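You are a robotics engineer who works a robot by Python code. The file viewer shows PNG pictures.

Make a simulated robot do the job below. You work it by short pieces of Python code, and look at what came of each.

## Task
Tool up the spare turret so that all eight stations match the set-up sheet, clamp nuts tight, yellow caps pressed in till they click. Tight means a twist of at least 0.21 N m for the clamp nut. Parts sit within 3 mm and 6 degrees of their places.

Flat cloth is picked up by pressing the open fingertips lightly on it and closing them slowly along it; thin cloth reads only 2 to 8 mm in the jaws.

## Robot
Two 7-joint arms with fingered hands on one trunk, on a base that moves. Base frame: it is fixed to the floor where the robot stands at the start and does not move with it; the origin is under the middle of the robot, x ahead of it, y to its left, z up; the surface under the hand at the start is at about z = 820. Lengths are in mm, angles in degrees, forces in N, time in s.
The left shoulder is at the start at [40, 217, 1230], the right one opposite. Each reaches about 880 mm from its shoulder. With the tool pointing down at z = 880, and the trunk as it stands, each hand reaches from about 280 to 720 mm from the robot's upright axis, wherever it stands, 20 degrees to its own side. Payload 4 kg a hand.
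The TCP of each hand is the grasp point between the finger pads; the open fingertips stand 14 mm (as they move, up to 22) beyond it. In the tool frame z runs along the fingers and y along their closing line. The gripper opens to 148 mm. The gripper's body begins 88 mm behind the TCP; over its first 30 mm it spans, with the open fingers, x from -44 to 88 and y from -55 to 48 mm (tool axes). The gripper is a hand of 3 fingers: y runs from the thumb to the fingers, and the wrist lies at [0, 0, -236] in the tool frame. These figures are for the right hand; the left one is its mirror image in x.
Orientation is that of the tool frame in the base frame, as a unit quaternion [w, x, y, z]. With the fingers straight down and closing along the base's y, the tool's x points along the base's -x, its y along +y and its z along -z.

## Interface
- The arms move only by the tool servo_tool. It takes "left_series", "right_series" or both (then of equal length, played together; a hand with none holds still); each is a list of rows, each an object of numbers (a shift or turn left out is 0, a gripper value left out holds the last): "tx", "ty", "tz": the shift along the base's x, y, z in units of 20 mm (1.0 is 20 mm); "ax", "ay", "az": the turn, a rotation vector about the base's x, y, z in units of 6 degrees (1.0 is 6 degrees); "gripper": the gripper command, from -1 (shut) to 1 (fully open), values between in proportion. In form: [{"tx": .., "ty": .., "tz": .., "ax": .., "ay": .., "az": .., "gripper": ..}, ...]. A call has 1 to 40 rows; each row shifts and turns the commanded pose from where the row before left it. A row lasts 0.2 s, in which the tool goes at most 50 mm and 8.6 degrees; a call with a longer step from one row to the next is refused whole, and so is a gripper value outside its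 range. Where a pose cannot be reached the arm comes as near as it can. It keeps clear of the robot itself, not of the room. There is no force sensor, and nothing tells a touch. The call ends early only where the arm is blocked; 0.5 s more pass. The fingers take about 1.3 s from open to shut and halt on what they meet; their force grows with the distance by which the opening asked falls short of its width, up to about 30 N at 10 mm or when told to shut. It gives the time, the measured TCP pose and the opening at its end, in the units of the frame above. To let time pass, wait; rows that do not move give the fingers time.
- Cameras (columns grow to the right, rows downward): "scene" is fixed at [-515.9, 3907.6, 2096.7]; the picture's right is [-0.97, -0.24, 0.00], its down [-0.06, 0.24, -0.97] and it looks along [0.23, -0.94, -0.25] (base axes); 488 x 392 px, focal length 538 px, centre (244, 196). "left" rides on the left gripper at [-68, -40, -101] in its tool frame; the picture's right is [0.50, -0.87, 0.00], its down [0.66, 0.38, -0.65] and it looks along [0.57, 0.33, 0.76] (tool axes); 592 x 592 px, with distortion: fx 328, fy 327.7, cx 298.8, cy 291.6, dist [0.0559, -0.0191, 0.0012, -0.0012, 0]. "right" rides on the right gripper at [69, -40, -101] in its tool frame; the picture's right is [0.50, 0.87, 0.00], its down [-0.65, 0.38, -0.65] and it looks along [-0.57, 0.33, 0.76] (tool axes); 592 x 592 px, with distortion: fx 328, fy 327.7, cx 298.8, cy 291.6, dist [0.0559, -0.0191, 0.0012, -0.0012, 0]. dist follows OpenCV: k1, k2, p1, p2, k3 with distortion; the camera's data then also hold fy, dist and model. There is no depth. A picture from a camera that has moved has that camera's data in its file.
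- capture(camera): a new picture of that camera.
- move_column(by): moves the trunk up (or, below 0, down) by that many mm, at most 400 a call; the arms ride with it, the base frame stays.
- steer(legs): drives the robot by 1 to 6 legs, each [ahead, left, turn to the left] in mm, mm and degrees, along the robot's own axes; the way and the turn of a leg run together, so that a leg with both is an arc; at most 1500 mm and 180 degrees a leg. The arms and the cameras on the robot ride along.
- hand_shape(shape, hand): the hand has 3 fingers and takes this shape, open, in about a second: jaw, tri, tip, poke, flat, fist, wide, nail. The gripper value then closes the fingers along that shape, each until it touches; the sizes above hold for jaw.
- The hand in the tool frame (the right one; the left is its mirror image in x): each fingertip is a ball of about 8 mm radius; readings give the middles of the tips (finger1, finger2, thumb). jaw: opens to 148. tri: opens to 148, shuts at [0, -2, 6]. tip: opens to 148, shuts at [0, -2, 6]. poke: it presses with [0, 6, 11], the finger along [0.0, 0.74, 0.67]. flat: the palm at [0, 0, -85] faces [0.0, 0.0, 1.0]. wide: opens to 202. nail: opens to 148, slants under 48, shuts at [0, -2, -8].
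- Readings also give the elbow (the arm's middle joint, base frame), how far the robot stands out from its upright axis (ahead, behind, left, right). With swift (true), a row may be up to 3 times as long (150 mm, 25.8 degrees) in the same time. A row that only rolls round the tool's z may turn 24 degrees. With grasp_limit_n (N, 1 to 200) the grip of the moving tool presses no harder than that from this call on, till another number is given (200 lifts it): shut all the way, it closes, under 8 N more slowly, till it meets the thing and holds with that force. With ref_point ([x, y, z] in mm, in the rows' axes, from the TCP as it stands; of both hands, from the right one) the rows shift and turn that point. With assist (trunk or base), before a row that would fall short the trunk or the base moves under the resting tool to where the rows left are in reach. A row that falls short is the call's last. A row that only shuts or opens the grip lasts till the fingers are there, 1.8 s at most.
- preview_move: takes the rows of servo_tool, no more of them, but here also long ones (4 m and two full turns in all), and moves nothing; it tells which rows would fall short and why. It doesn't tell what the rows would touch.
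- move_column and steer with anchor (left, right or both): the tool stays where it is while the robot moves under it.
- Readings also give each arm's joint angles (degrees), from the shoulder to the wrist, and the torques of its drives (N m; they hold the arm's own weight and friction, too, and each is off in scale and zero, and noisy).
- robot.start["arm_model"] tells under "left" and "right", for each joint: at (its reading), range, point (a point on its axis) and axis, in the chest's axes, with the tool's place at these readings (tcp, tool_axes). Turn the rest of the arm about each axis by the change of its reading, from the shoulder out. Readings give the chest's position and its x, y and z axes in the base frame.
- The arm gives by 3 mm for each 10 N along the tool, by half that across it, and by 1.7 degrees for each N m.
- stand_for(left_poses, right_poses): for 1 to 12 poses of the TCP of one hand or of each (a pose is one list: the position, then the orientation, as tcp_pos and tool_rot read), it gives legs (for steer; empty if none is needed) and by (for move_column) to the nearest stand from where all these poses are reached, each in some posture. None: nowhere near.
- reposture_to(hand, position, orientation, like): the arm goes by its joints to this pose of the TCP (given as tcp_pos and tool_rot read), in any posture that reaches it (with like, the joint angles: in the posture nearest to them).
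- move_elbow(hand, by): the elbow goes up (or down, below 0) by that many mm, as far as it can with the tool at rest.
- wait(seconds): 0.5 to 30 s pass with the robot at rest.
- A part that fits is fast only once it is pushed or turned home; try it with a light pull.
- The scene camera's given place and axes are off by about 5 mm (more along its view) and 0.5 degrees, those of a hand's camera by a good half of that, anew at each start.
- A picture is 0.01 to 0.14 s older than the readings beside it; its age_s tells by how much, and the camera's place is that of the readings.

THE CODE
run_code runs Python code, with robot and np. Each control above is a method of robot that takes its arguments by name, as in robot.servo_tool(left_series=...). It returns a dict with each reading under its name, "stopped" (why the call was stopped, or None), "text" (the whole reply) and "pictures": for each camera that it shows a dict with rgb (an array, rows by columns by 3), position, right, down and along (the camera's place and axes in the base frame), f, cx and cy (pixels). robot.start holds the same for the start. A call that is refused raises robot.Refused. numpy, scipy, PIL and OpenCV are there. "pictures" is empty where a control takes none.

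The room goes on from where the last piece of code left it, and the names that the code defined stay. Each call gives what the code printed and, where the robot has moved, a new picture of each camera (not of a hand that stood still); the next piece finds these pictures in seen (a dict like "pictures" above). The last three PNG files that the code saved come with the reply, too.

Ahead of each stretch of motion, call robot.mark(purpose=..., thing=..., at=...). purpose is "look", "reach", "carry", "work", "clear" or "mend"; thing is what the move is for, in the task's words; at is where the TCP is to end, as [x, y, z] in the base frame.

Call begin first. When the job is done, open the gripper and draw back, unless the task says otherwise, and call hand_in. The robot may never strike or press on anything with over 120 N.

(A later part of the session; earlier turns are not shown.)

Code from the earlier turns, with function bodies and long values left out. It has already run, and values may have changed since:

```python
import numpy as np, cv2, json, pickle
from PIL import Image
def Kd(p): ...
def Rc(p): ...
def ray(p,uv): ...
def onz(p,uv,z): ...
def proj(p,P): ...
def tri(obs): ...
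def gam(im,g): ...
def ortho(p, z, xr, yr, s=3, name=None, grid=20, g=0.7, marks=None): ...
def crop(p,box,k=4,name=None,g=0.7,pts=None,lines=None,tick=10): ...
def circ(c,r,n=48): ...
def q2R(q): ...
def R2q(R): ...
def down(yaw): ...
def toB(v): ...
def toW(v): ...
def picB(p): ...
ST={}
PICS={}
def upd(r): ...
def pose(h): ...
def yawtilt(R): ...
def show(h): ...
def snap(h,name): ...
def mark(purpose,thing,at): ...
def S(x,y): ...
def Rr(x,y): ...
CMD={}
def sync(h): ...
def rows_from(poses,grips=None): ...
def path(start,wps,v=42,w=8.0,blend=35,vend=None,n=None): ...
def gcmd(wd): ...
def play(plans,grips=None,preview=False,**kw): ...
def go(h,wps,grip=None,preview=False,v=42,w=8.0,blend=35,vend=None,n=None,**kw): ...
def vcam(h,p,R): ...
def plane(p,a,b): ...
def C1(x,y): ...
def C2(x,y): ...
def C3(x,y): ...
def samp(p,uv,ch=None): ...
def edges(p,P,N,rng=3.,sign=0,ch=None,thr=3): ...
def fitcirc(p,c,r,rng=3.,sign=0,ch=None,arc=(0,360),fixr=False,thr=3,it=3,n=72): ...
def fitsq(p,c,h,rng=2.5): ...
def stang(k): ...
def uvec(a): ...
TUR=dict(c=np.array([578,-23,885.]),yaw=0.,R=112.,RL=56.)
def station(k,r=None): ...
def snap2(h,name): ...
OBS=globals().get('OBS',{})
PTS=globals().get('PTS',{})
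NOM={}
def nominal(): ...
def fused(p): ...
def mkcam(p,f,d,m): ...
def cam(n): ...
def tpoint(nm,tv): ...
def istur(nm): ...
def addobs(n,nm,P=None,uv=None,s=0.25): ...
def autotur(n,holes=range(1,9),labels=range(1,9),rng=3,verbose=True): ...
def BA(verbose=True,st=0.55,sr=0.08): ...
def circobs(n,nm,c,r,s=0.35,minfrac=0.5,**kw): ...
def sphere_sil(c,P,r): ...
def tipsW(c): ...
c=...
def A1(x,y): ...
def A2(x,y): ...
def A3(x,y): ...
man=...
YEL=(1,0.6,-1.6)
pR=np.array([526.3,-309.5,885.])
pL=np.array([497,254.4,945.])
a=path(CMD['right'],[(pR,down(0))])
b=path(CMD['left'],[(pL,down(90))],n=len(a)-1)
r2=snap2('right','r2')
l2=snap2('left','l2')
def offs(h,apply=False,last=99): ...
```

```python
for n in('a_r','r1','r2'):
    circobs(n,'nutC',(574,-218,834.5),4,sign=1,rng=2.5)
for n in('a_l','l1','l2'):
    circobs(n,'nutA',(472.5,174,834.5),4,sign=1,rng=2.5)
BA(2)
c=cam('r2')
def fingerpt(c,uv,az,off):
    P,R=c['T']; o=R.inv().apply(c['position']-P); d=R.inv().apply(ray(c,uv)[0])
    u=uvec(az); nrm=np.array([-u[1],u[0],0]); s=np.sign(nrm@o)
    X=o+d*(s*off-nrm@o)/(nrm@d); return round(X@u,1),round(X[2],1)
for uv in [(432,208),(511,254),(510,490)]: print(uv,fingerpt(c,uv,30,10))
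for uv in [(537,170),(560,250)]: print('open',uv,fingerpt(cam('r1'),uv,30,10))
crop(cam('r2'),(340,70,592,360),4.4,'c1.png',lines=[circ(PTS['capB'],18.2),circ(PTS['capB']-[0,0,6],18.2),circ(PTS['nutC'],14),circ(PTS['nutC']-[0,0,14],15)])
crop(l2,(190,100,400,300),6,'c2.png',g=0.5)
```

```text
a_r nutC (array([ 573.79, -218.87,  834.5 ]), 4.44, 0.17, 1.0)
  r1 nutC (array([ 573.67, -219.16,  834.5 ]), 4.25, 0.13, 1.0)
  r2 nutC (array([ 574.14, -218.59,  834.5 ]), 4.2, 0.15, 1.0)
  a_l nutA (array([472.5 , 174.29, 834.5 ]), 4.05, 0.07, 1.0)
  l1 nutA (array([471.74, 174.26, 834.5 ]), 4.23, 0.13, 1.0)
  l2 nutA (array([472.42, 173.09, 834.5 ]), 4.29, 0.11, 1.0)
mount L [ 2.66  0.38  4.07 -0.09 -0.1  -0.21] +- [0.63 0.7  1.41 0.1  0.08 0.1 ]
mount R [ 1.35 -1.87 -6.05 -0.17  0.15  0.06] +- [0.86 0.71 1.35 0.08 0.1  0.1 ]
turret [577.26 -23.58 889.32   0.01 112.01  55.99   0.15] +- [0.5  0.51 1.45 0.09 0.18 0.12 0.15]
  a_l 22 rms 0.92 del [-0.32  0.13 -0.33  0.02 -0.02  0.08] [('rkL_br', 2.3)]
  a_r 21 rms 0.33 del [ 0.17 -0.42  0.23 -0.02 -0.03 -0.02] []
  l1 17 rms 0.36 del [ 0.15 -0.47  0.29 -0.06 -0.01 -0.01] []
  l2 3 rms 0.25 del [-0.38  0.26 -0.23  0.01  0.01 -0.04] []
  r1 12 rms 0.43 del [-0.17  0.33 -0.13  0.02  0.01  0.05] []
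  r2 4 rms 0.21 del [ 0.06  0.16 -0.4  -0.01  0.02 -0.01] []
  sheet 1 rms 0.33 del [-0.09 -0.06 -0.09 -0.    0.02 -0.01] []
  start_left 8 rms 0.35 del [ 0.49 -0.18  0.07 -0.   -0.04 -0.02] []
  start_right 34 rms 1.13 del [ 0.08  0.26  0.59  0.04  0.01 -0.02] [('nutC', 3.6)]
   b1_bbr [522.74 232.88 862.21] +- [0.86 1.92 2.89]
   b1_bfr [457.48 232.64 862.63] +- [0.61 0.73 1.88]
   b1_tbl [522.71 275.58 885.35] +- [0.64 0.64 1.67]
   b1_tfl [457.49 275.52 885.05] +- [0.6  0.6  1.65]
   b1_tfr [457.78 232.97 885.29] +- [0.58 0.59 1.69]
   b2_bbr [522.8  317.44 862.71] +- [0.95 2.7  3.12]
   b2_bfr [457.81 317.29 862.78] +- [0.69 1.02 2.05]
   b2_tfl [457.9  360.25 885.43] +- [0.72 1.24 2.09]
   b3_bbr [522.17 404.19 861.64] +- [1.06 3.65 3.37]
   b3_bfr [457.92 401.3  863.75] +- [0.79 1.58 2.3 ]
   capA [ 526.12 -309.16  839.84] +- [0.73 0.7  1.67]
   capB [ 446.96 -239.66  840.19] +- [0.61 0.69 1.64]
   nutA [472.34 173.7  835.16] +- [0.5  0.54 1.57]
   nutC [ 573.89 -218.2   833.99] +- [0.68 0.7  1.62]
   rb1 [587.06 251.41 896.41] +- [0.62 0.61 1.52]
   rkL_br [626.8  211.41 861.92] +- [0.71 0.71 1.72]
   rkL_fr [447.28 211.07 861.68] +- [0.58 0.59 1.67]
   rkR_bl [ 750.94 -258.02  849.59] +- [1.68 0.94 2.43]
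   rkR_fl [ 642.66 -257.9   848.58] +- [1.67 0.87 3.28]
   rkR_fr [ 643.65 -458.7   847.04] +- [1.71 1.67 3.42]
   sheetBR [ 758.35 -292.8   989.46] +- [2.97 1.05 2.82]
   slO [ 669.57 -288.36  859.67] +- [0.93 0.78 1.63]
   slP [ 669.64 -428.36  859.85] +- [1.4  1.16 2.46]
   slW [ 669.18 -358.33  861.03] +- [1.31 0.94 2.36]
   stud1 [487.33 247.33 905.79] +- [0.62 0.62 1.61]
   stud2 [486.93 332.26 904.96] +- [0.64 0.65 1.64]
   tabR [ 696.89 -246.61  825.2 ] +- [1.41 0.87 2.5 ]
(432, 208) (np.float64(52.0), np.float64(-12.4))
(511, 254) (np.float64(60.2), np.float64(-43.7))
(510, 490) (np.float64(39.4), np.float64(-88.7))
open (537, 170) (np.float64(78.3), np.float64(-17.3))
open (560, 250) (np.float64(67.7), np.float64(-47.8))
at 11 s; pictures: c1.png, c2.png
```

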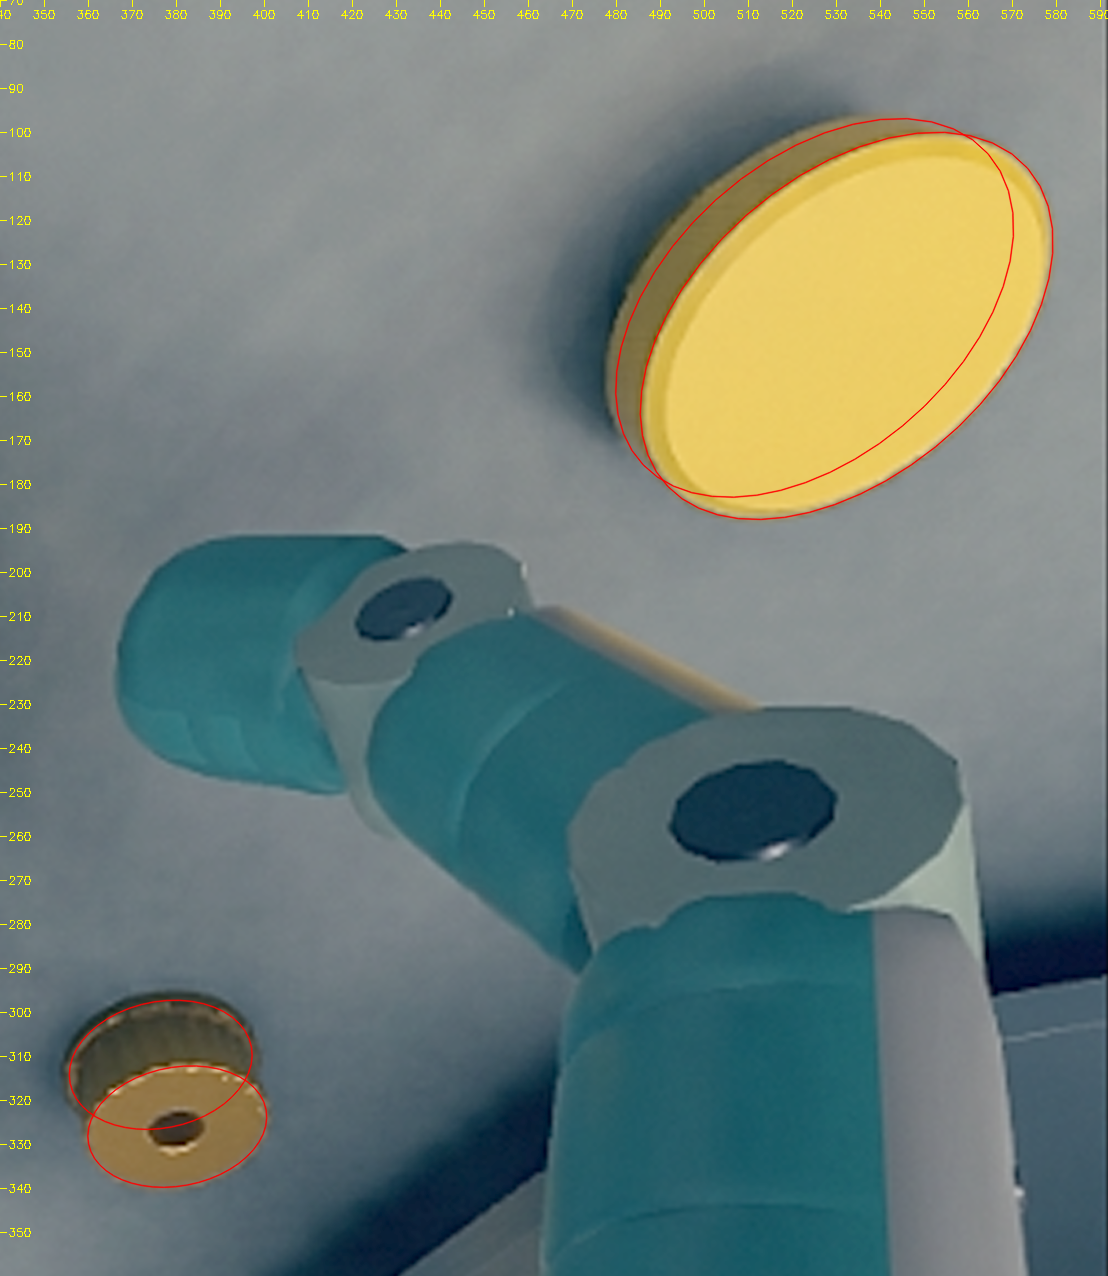

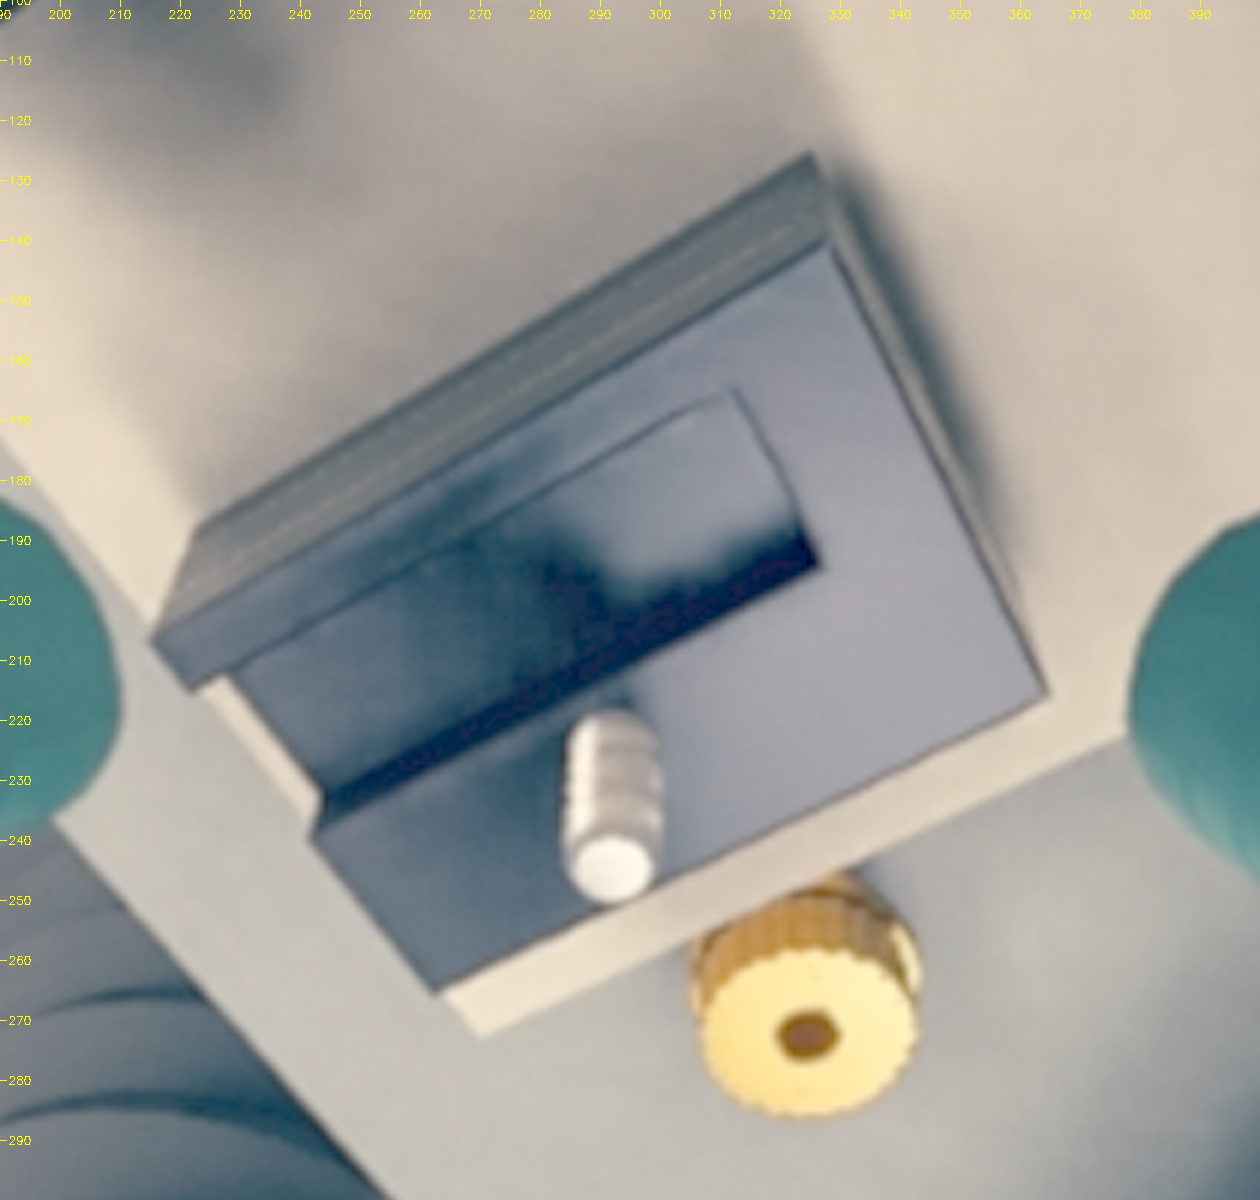

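```python
def hold(h,width=None,g=None,n=1,**kw):
    g=gcmd(width) if g is None else g
    r=upd(robot.servo_tool(**{h+'_series':[dict(gripper=g)]+[dict(tx=0.0)]*(n-1)},**kw))
    print(h,'grip ->',ST[h+'_gripper_width'],np.array(ST[h+'_fingertips']).tolist(),r['stopped'],'t',ST['t'])
def bias(n):
    c=cam(n); return c['T'][0]-c['cmd'][0]
print(bias('r2'))
t=np.r_[PTS['capA'][:2],843.]-bias('r2')
mark('reach','yellow cap for station 3',t)
go('right',[(t,None)],grip=gcmd(52),v=25)
hold('right',29)
r3=snap2('right','r3')
crop(cam('r3'),(180,170,420,380),5,'c1.png',lines=[circ(PTS['capA'],18.1)]+[sphere_sil(cam('r3'),P,8) for P in tipsW(cam('r3'))])
```

```text
[ 0.01  0.42 -0.79]
right 4 rows -> [ 526.77 -307.58  842.3 ] err [ 0.66  2.   -1.49] [ 0.19  0.27 -0.15] w 50.7 t 12.3
right grip -> 37.0 [[17.6, 10.9, 3.6], [-18.7, 10.9, 3.8], [-0.3, -24.8, 3.9]] None t 13.6
at 14 s; pictures: scene, right, c1.png
```

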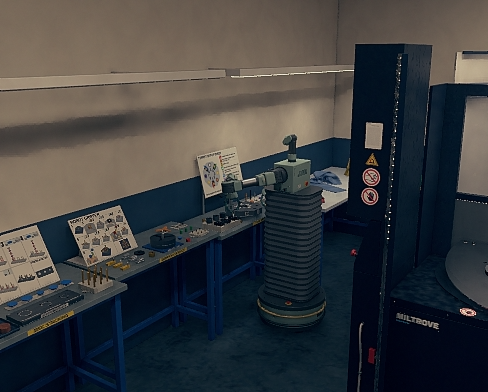

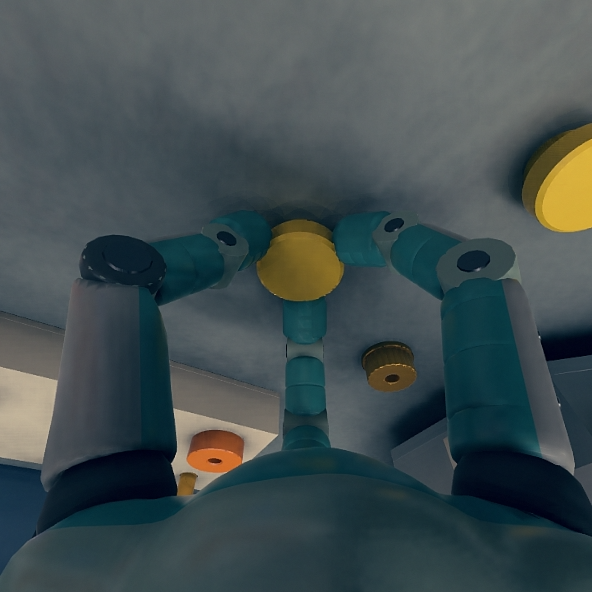

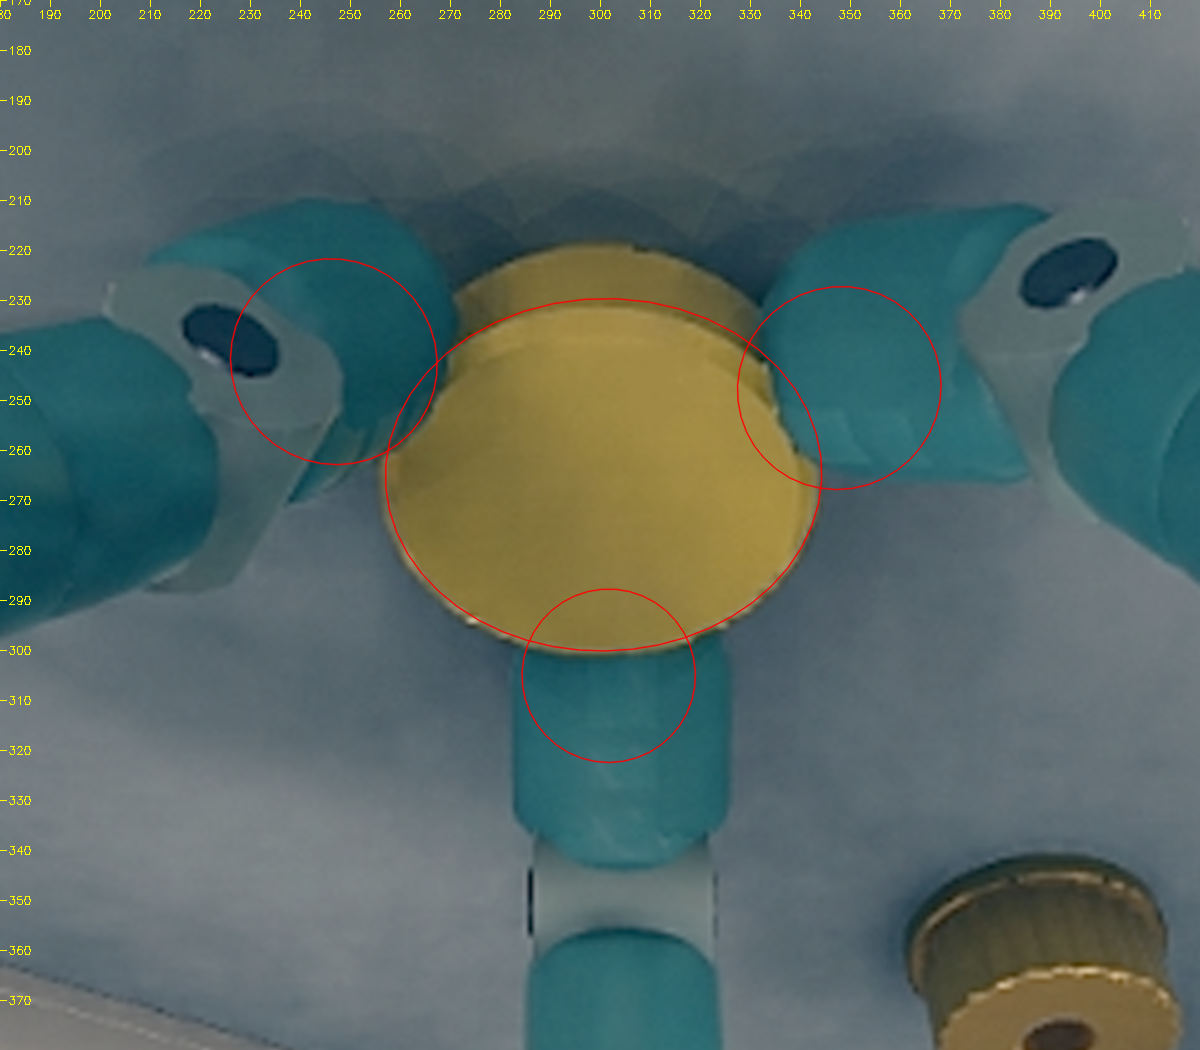

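```python
p=CMD['right'][0]; t=station(3)+[0,0,60]
mark('carry','yellow cap to station 3',t)
go('right',[(p+[0,0,75],None),(np.r_[t[:2]-[8,30],t[2]+5],down(-10)),(t,down(-15))],v=35)
r4=snap2('right','r4')
autotur('r4',holes=(1,2,3,4),labels=(1,2,3))
c=cam('r4')
crop(c,(180,130,420,340),5,'c1.png',lines=[circ(station(3),12.6)])
```

```text
right 9 rows -> [ 577.63 -135.94  949.2 ] err [ 0.34 -0.35 -0.12] [-0.01  0.23 -0.02] w 37.4 t 16.6
r4 turret marks ['H2', 'H3', 'L1', 'L2']
at 17 s; pictures: scene, right, c1.png
```

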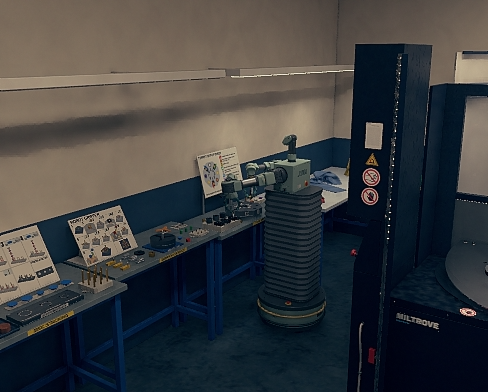

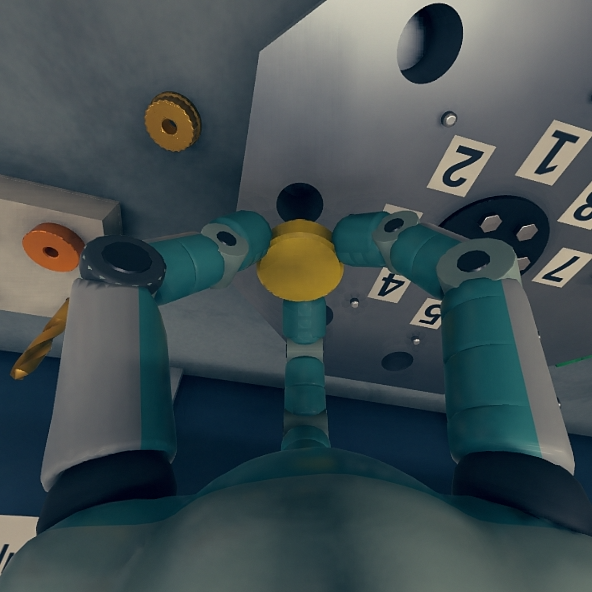

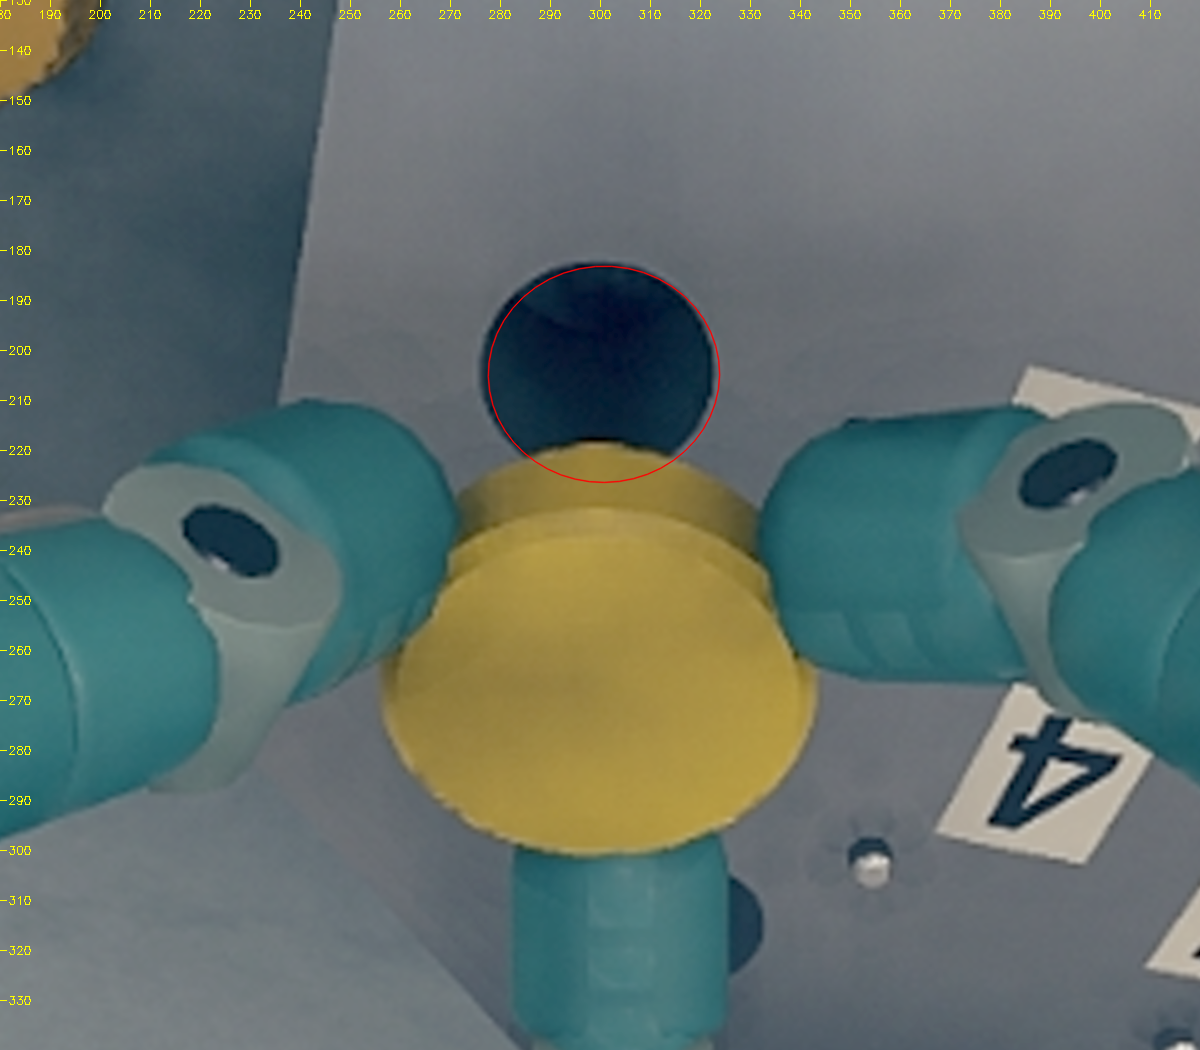

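```python
def fit3(c,cen,r,**kw):
    # horizontal circle of known radius: scale about the camera
    f=fitcirc(c,cen,r,**kw)
    if f is None: return None
    k=r/f['r']; f['c3']=c['position']+(f['c']-c['position'])*k
    return f
def intool(c,P): return c['T'][1].inv().apply(np.array(P)-c['T'][0])
circobs('r4','nutC',None,4.2,sign=1,rng=2)
circobs('r4','slO',None,17,sign=-1,ch=(1,0,-1),arc=(-120,20),rng=2)
circobs('r3','nutC',None,4.2,sign=1,rng=2)
del OBS[('start_right','nutC')]
BA(1)
for n in('r3','r4'):
    c=cam(n); az=30+yawtilt(c['T'][1])[0]
    f=fit3(c,c['T'][0]+[0,0,-3],18.15,sign=-1,ch=YEL,arc=(az-100,az+100),rng=2)
    print(n,f,intool(c,f['c']),intool(c,f['c3']),'T',c['T'][0],'bias',bias(n))
print(station(3),PTS['capA'])
```

```text
r4 nutC (array([ 574.03, -219.65,  833.99]), 4.39, 0.1, 1.0)
  r4 slO (array([ 670.42, -290.04,  859.67]), 16.79, 0.04, 1.0)
  r3 nutC (array([ 574.02, -218.26,  833.99]), 4.14, 0.17, 1.0)
mount L [ 2.55  0.3   4.29 -0.09 -0.1  -0.21] +- [0.61 0.68 1.39 0.1  0.08 0.1 ]
mount R [ 1.4  -1.89 -6.22 -0.17  0.14  0.09] +- [0.72 0.63 1.33 0.07 0.09 0.09]
turret [577.37 -23.66 888.94   0.01 112.09  56.05   0.16] +- [0.46 0.48 1.41 0.09 0.17 0.1  0.14]
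  a_l 22 rms 0.91 del [-0.31  0.12 -0.3   0.02 -0.02  0.08] [('rkL_br', 2.3)]
r3 {'c': array([ 526.72, -309.12,  840.04]), 'r': 18.198230582977278, 'rms': 0.10557720790724116, 'frac': 1.0, 'c3': array([ 526.53, -309.23,  840.34])} [-0.48 -0.54  3.  ] [-0.29 -0.65  2.71] T [ 526.25 -308.58  843.04] bias [ 0.14  1.   -0.75]
r4 {'c': array([ 578.27, -135.68,  945.7 ]), 'r': 18.221761471174375, 'rms': 0.10148921473877215, 'frac': 1.0, 'c3': array([ 577.96, -135.76,  946.13])} [-0.56 -0.59  3.  ] [-0.28 -0.75  2.57] T [ 577.89 -134.97  948.7 ] bias [ 0.61  0.62 -0.63]
[ 577.39 -135.75  888.94] [ 526.04 -309.46  840.41]
at 17 s; pictures: none, as the robot has not moved
```

```python
t=CMD['right'][0]+[-0.55,0,-43.5]
mark('carry','yellow cap into station 3',t)
go('right',[(CMD['right'][0]+[-0.55,0,-28],None),(t,None)],v=14,blend=0)
r5=snap2('right','r5'); autotur('r5',holes=(1,2,4),labels=(1,2,3)); BA(0)
c=cam('r5'); az=15
f=fit3(c,c['T'][0]+[0,0,-3],18.15,sign=-1,ch=YEL,arc=(az-100,az+100),rng=2)
print(f,intool(c,f['c3']),bias('r5'),ST['right_joint torques'],ST['right_fingertips'])
crop(c,(180,130,420,340),5,'c1.png',lines=[circ(station(3),12.6)])
```

```text
right 5 rows -> [ 577.94 -134.76  906.8 ] err [1.21 0.83 0.98] [-0.01  0.23 -0.02] w 37.2 t 18.0
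r5 turret marks ['H2', 'L2']
{'c': array([ 577.85, -136.01,  902.8 ]), 'r': 18.216688441971048, 'rms': 0.11755713869146721, 'frac': 1.0, 'c3': array([ 577.56, -136.09,  903.2 ])} [-0.45 -0.86  2.6 ] [ 0.62  0.45 -0.02] [15.81, 0.64, 7.03, 2.51, 0.02, 0.17, 0.26] [[18.3, 11.6, 2.5], [-19.7, 11.1, 4.3], [-0.3, -24.8, 3.9]]
at 18 s; pictures: scene, right, c1.png
```

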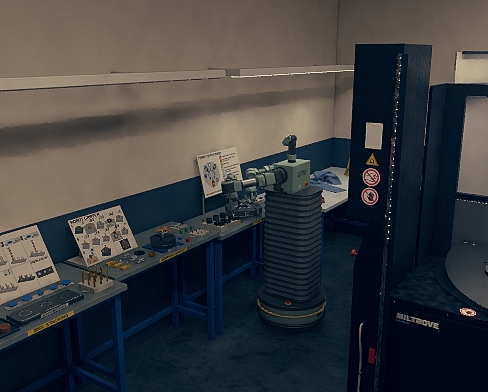

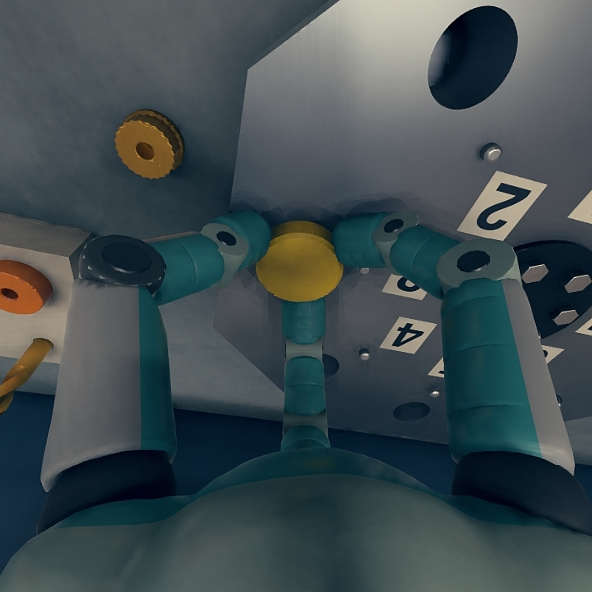

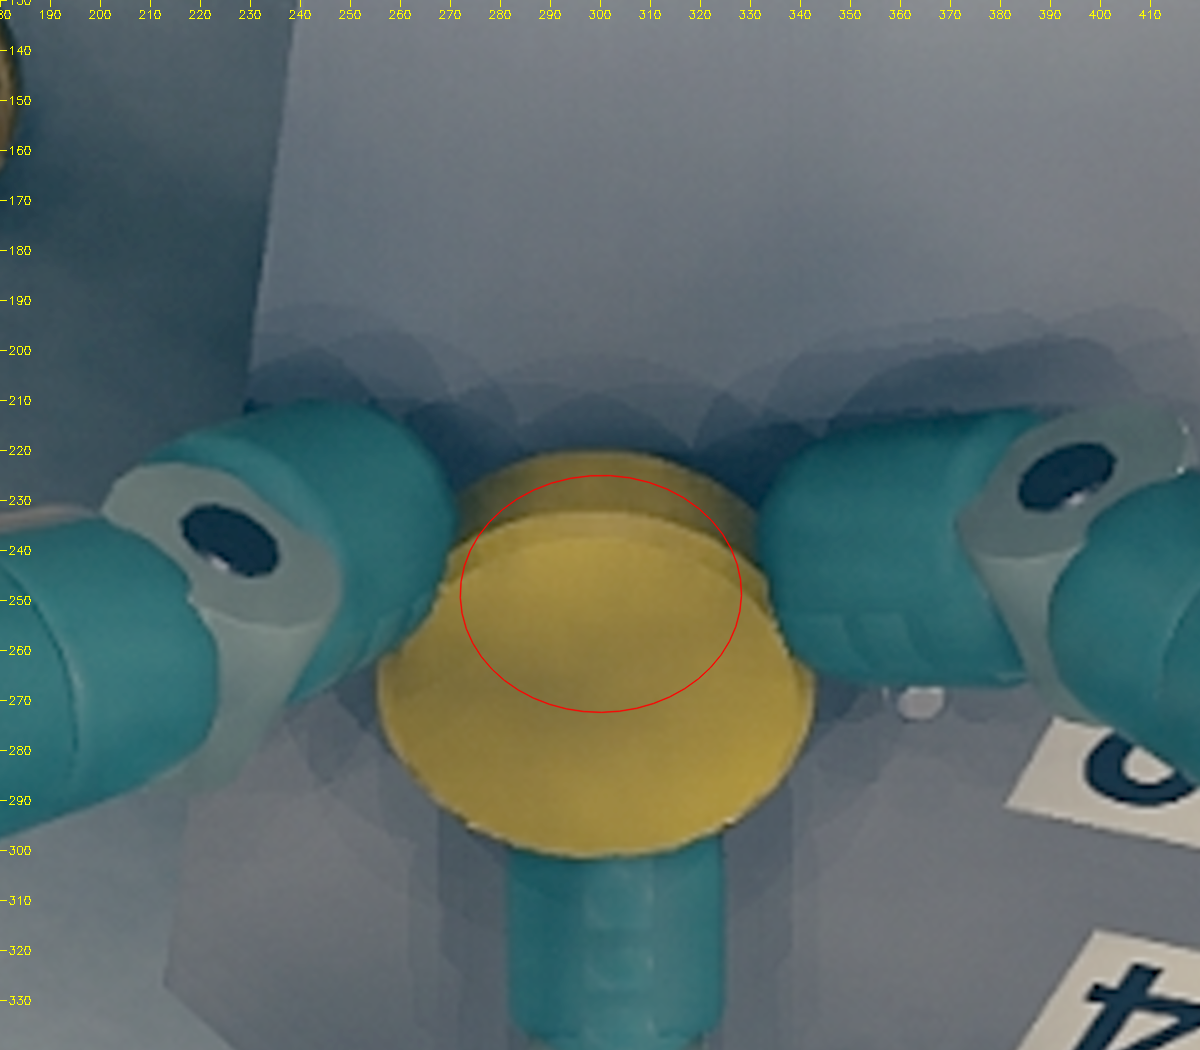

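```python
p,R=CMD['right']
mark('work','yellow cap at station 3: press till it clicks',[p[0],p[1],906])
hold('right',44)
ps=[(p,R)]+[(p+[0,0,dz],R) for dz in (9,17,19,19)]
play({'right':ps},grips={'right':[None,None,gcmd(30),-1,None]})
hold('right',g=-1)
r6=snap2('right','r6'); tq0=np.array(ST['right_joint torques']); print(tq0)
c=cam('r6')
print(fit3(c,np.r_[station(3)[:2],903],18.15,sign=-1,ch=YEL,arc=(120,270),rng=4))
crop(c,(180,130,420,340),5,'c1.png',lines=[circ(station(3)+[0,0,14.3],18.15)])
```

```text
right grip -> 41.5 [[20.7, 11.6, 4.4], [-23.5, 13.0, 5.3], [0.0, -26.1, 4.3]] None t 18.8
right 4 rows -> [ 577.23 -136.3   924.7 ] err [ 0.49 -0.71 -0.12] [-0.01  0.23 -0.02] w 12.2 t 20.4
right grip -> 0.0 [[4.4, 2.9, 5.4], [-4.9, 2.7, 5.2], [-0.1, -4.6, 5.3]] None t 21.4
[16.44  0.19  7.16  1.85 -0.11 -0.01  0.2 ]
{'c': array([ 575.58, -136.11,  903.  ]), 'r': 17.91121676592537, 'rms': 0.08816108815385237, 'frac': 0.7777777777777778, 'c3': array([ 576.61, -135.81,  901.29])}
at 21 s; pictures: scene, right, c1.png
```

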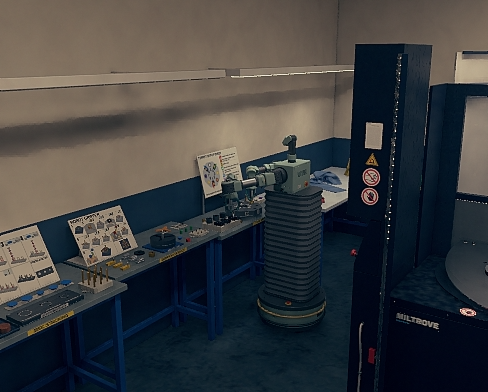

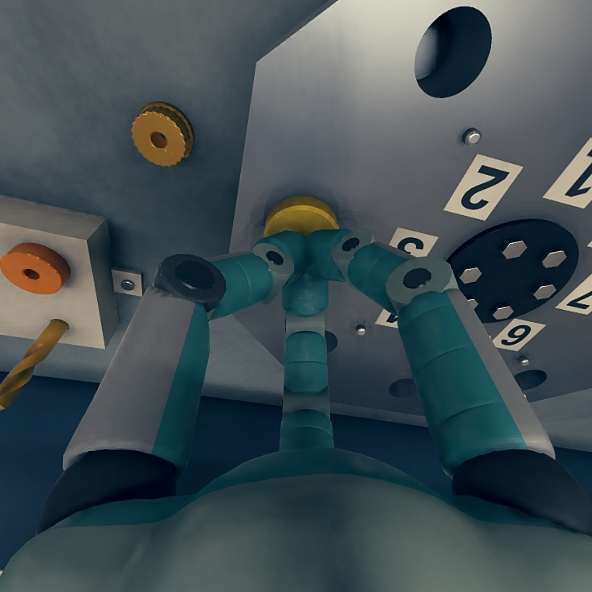

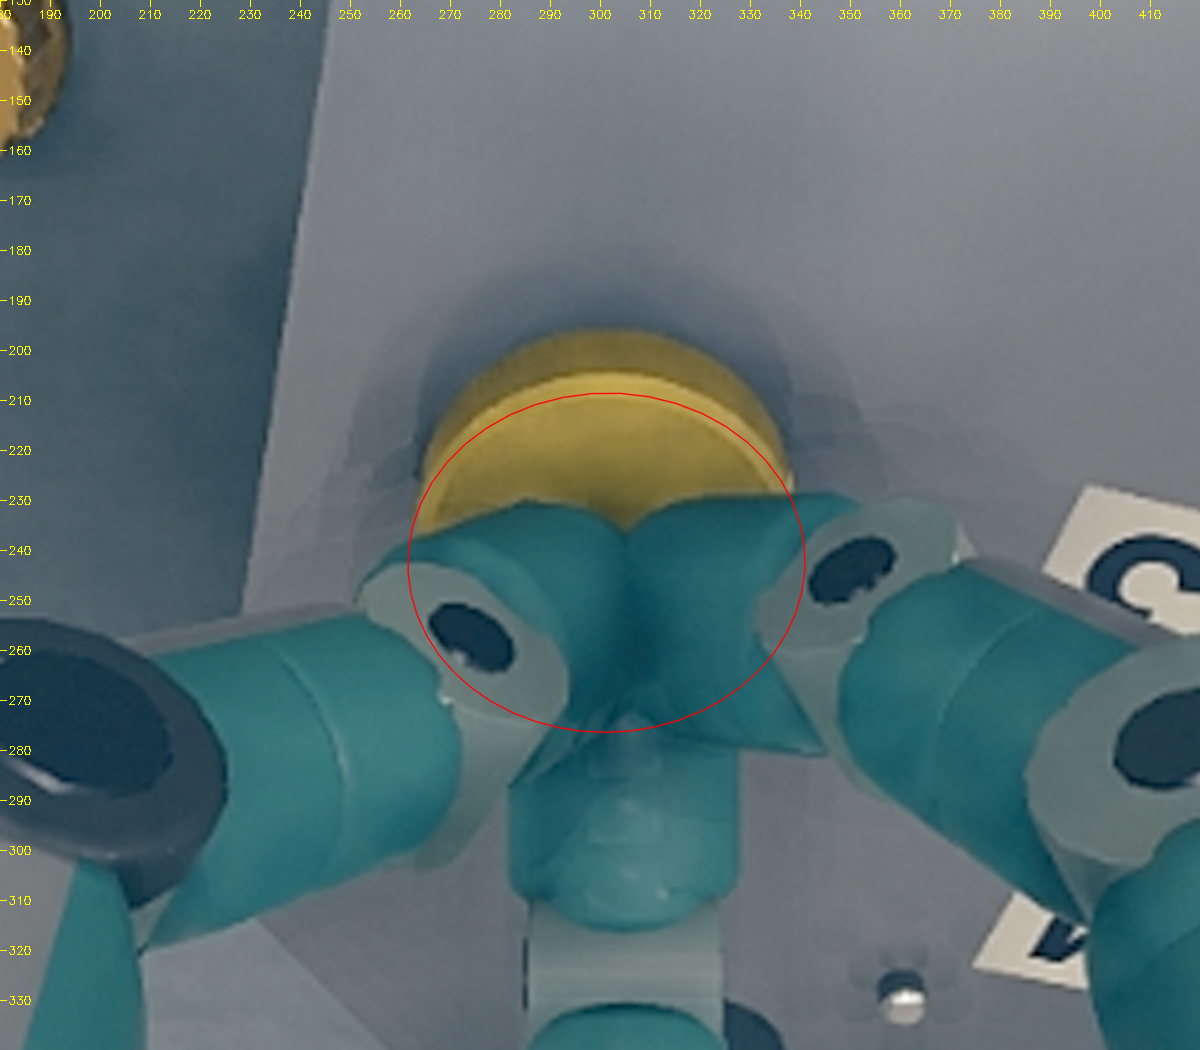

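```python
def capz(n,k,z0,ch=YEL):
    # height of the flange's lower edge, the cap taken as centred on the station
    c=cam(n); d=c['position']-station(k); az=np.degrees(np.arctan2(d[1],d[0]))
    f=fitcirc(c,np.r_[station(k)[:2],z0],18.15,sign=-1,ch=ch,arc=(az-45,az+45),rng=4,fixr=True)
    u=uvec(az); near=f['c']+u*18.15; tgt=station(k)+u*18.15
    o=c['position']; s=((tgt-o)@u)/((near-o)@u); return round(o[2]+s*(near[2]-o[2])-TUR['c'][2],2),round(f['frac'],2)
autotur('r6',holes=(1,2,4),labels=(1,2,3)); BA(0)
print('gap before',capz('r6',3,892))
p,R=CMD['right']; t=np.r_[p[:2],903.5]
go('right',[(t,None)],v=6,vend=0.6)
r7=snap2('right','r7'); r7['cmd']=None; autotur('r7',holes=(1,2,4),labels=(1,2,3)); BA(0)
c=cam('r7'); print('T',c['T'][0],'cmd',t,'gap',capz('r7',3,890),np.array(ST['right_joint torques'])-tq0,ST['right_fingertips'])
crop(c,(180,130,420,340),5,'c1.png',lines=[circ(station(3),18.15)])
```

```text
r6 turret marks ['H2', 'L2']
gap before (np.float64(2.36), 1.0)
right 5 rows -> [ 576.24 -135.91  913.8 ] err [-0.5  -0.32 10.3 ] [ 0.24 -0.22 -0.17] w 0.0 t 22.6
r7 turret marks ['H2', 'L2']
T [ 576.09 -135.05  914.53] cmd [ 576.74 -135.59  903.5 ] gap (np.float64(0.66), 1.0) [-10.53  -1.21  -7.01  -1.37  -0.1   -0.64  -0.02] [[4.4, 2.9, 5.4], [-4.9, 2.7, 5.2], [-0.1, -4.6, 5.3]]
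at 23 s; pictures: scene, right, c1.png
```

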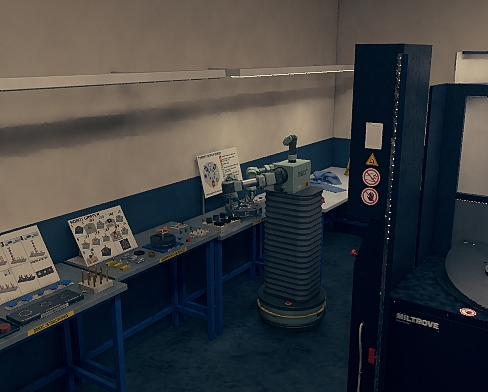

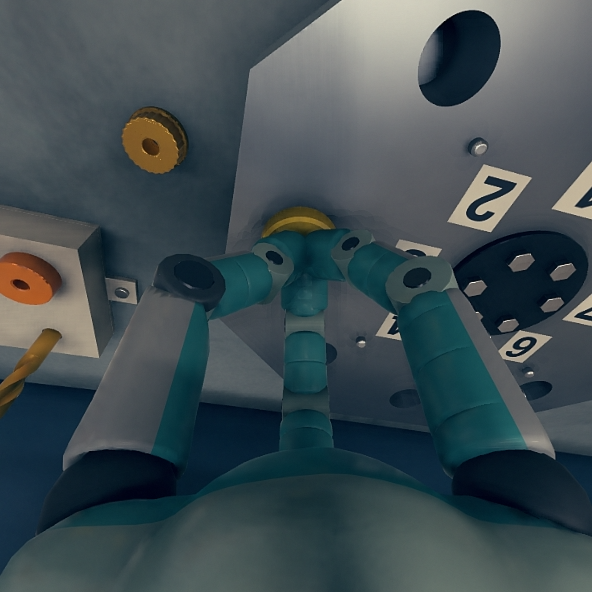

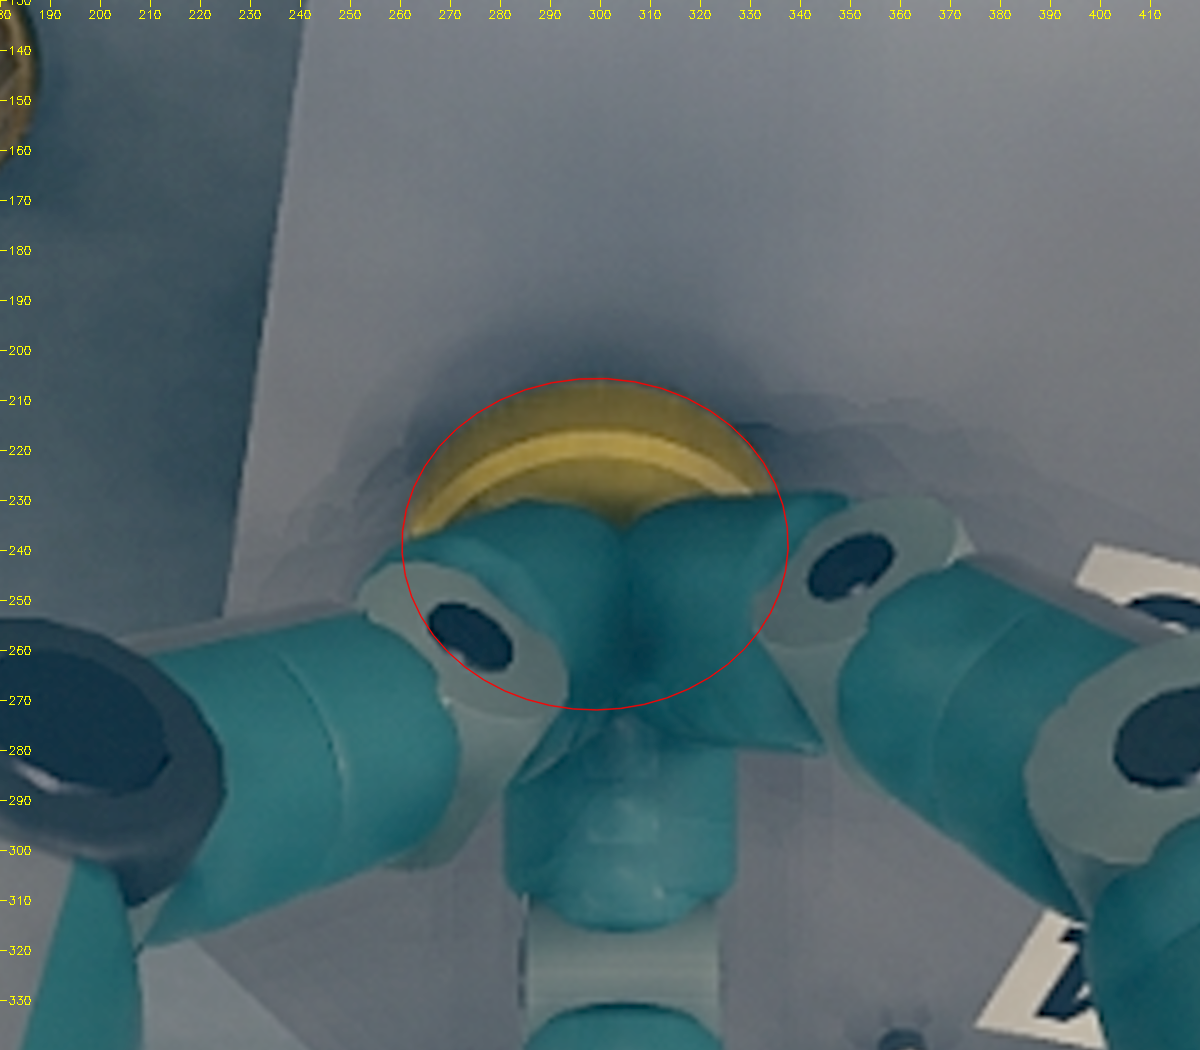

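```python
p,R=CMD['right']
mark('work','yellow cap at station 3: light pull to check',[p[0],p[1],905])
ps=[(p,R)]+[(np.r_[p[:2],z],R) for z in (911,918,919,919)]
play({'right':ps},grips={'right':[None,None,None,gcmd(50),None]})
r8=snap2('right','r8'); autotur('r8',holes=(1,2,4),labels=(1,2,3)); BA(0)
c=cam('r8'); print(c['T'][0],ST['right_gripper_width'],'gap',capz('r8',3,890))
f=fit3(c,station(3)+[0,0,8],18.15,sign=-1,ch=YEL,arc=(15-100,15+100),rng=2); print(f,f['c3']-station(3))
# flange thickness from the in-hand picture
c4=cam('r4'); top=fit3(c4,c4['T'][0]+[0,0,-3],18.15,sign=-1,ch=YEL,arc=(-85,115),rng=2)['c3']
for dz in (7,8,9):
    g=fitcirc(c4,top-[0,0,dz],18.15,sign=-1,ch=YEL,arc=(165,225),rng=2,fixr=True); print(dz,(g['c']-top)@uvec(195))
crop(c,(200,150,400,320),6,'c1.png',lines=[circ(station(3),18.15)])
```

```text
right 4 rows -> [ 576.35 -135.34  917.5 ] err [-0.39  0.25 -1.5 ] [-0.01  0.23  0.09] w 48.2 t 23.9
r8 turret marks ['H2', 'L2']
[ 576.4  -136.51  918.04] 48.2 gap (np.float64(1.36), 1.0)
{'c': array([ 578.62, -135.57,  896.6 ]), 'r': 18.233538124841765, 'rms': 0.05656636092586021, 'frac': 1.0, 'c3': array([ 578.25, -135.68,  897.19])} [0.68 0.09 8.59]
7 0.8418832167296425
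8 0.3138803704715567
9 -0.21403659378149253
at 24 s; pictures: scene, right, c1.png
```

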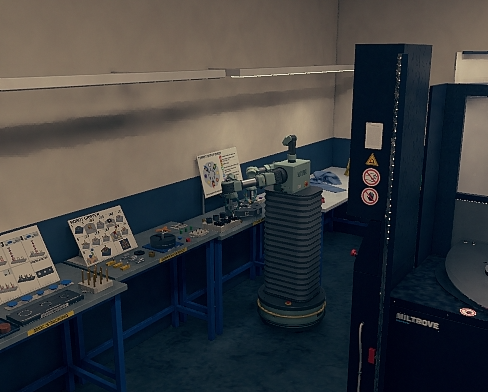

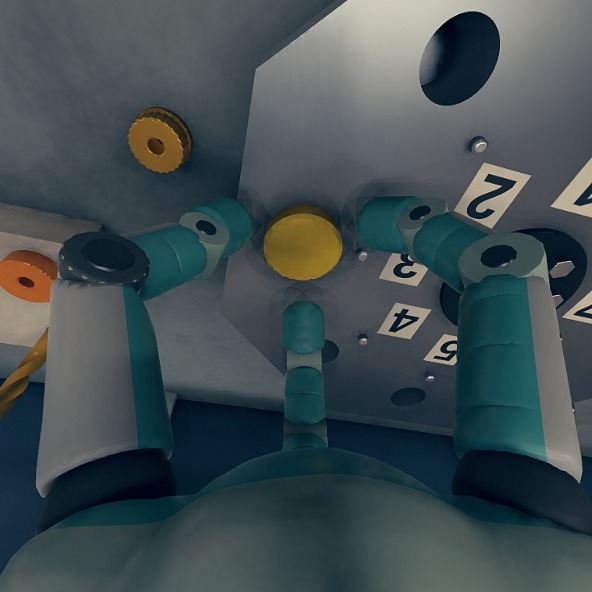

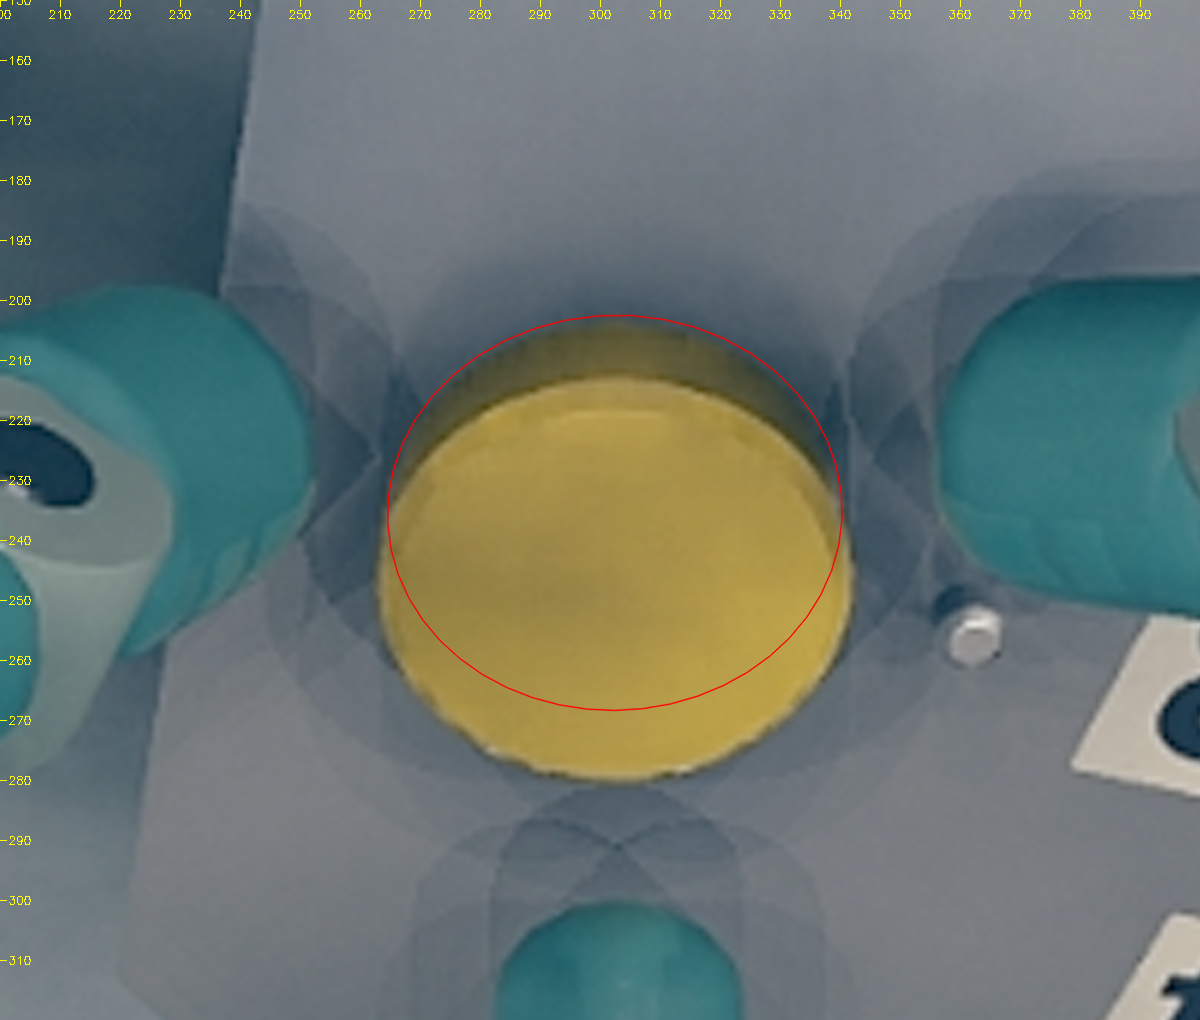

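```python
p,R=CMD['right']; b=bias('r8'); print(b)
t=np.r_[station(3)[:2]+[0.4,0]-b[:2],TUR['c'][2]+16.2-b[2]]
go('right',[(t,None)],v=14)
hold('right',g=-1,grasp_limit_n=4)
r9=snap2('right','r9')
go('right',[(t+[0,0,4],None)],v=4,vend=0.6)
r10=snap2('right','r10')
for n in('r9','r10'):
    autotur(n,holes=(2,),labels=(2,))
BA(0)
ims=[]
for n in('r9','r10'):
    c=cam(n); f=fit3(c,station(3)+[0,0,8.6],18.15,sign=-1,ch=YEL,arc=(15-95,15+95),rng=3); print(n,c['T'][0],f['c']-station(3),f['c3']-station(3),f['frac'],capz(n,3,890),c['tips'])
    ims.append(crop(c,(220,180,380,320),4.5,lines=[circ(station(3),18.15)]))
Image.fromarray(np.hstack(ims)).save('c1.png')
```

```text
[-0.34 -0.92 -0.96]
right 3 rows -> [ 577.35 -135.19  905.1 ] err [-0.96 -0.33 -0.66] [-0.01  0.23  0.09] w 48.8 t 24.8
right grip -> 32.5 [[20.0, 11.0, 5.8], [-21.1, 12.2, 6.3], [0.2, -24.9, 5.7]] None t 26.0
right 2 rows -> [ 578.35 -135.57  907.5 ] err [ 0.03 -0.72 -2.26] [-0.01  0.34  0.09] w 31.3 t 26.7
r9 turret marks ['H2', 'L2']
r10 turret marks ['H2', 'L2']
r9 [ 578.11 -135.3   905.16] [0.65 0.11 8.6 ] [0.63 0.1  8.64] 1.0 (np.float64(1.13), 1.0) [[ 20.   11.    5.8]
 [-21.1  12.2   6.3]
 [  0.2 -24.9   5.7]]
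r10 [ 577.89 -135.9   906.73] [ 0.77 -0.01  8.6 ] [ 0.38 -0.12  9.17] 1.0 (np.float64(1.37), 1.0) [[ 20.2  11.8   6.6]
 [-21.1  12.2   6.3]
 [  0.  -23.3   6.1]]
at 27 s; pictures: scene, right, c1.png
```

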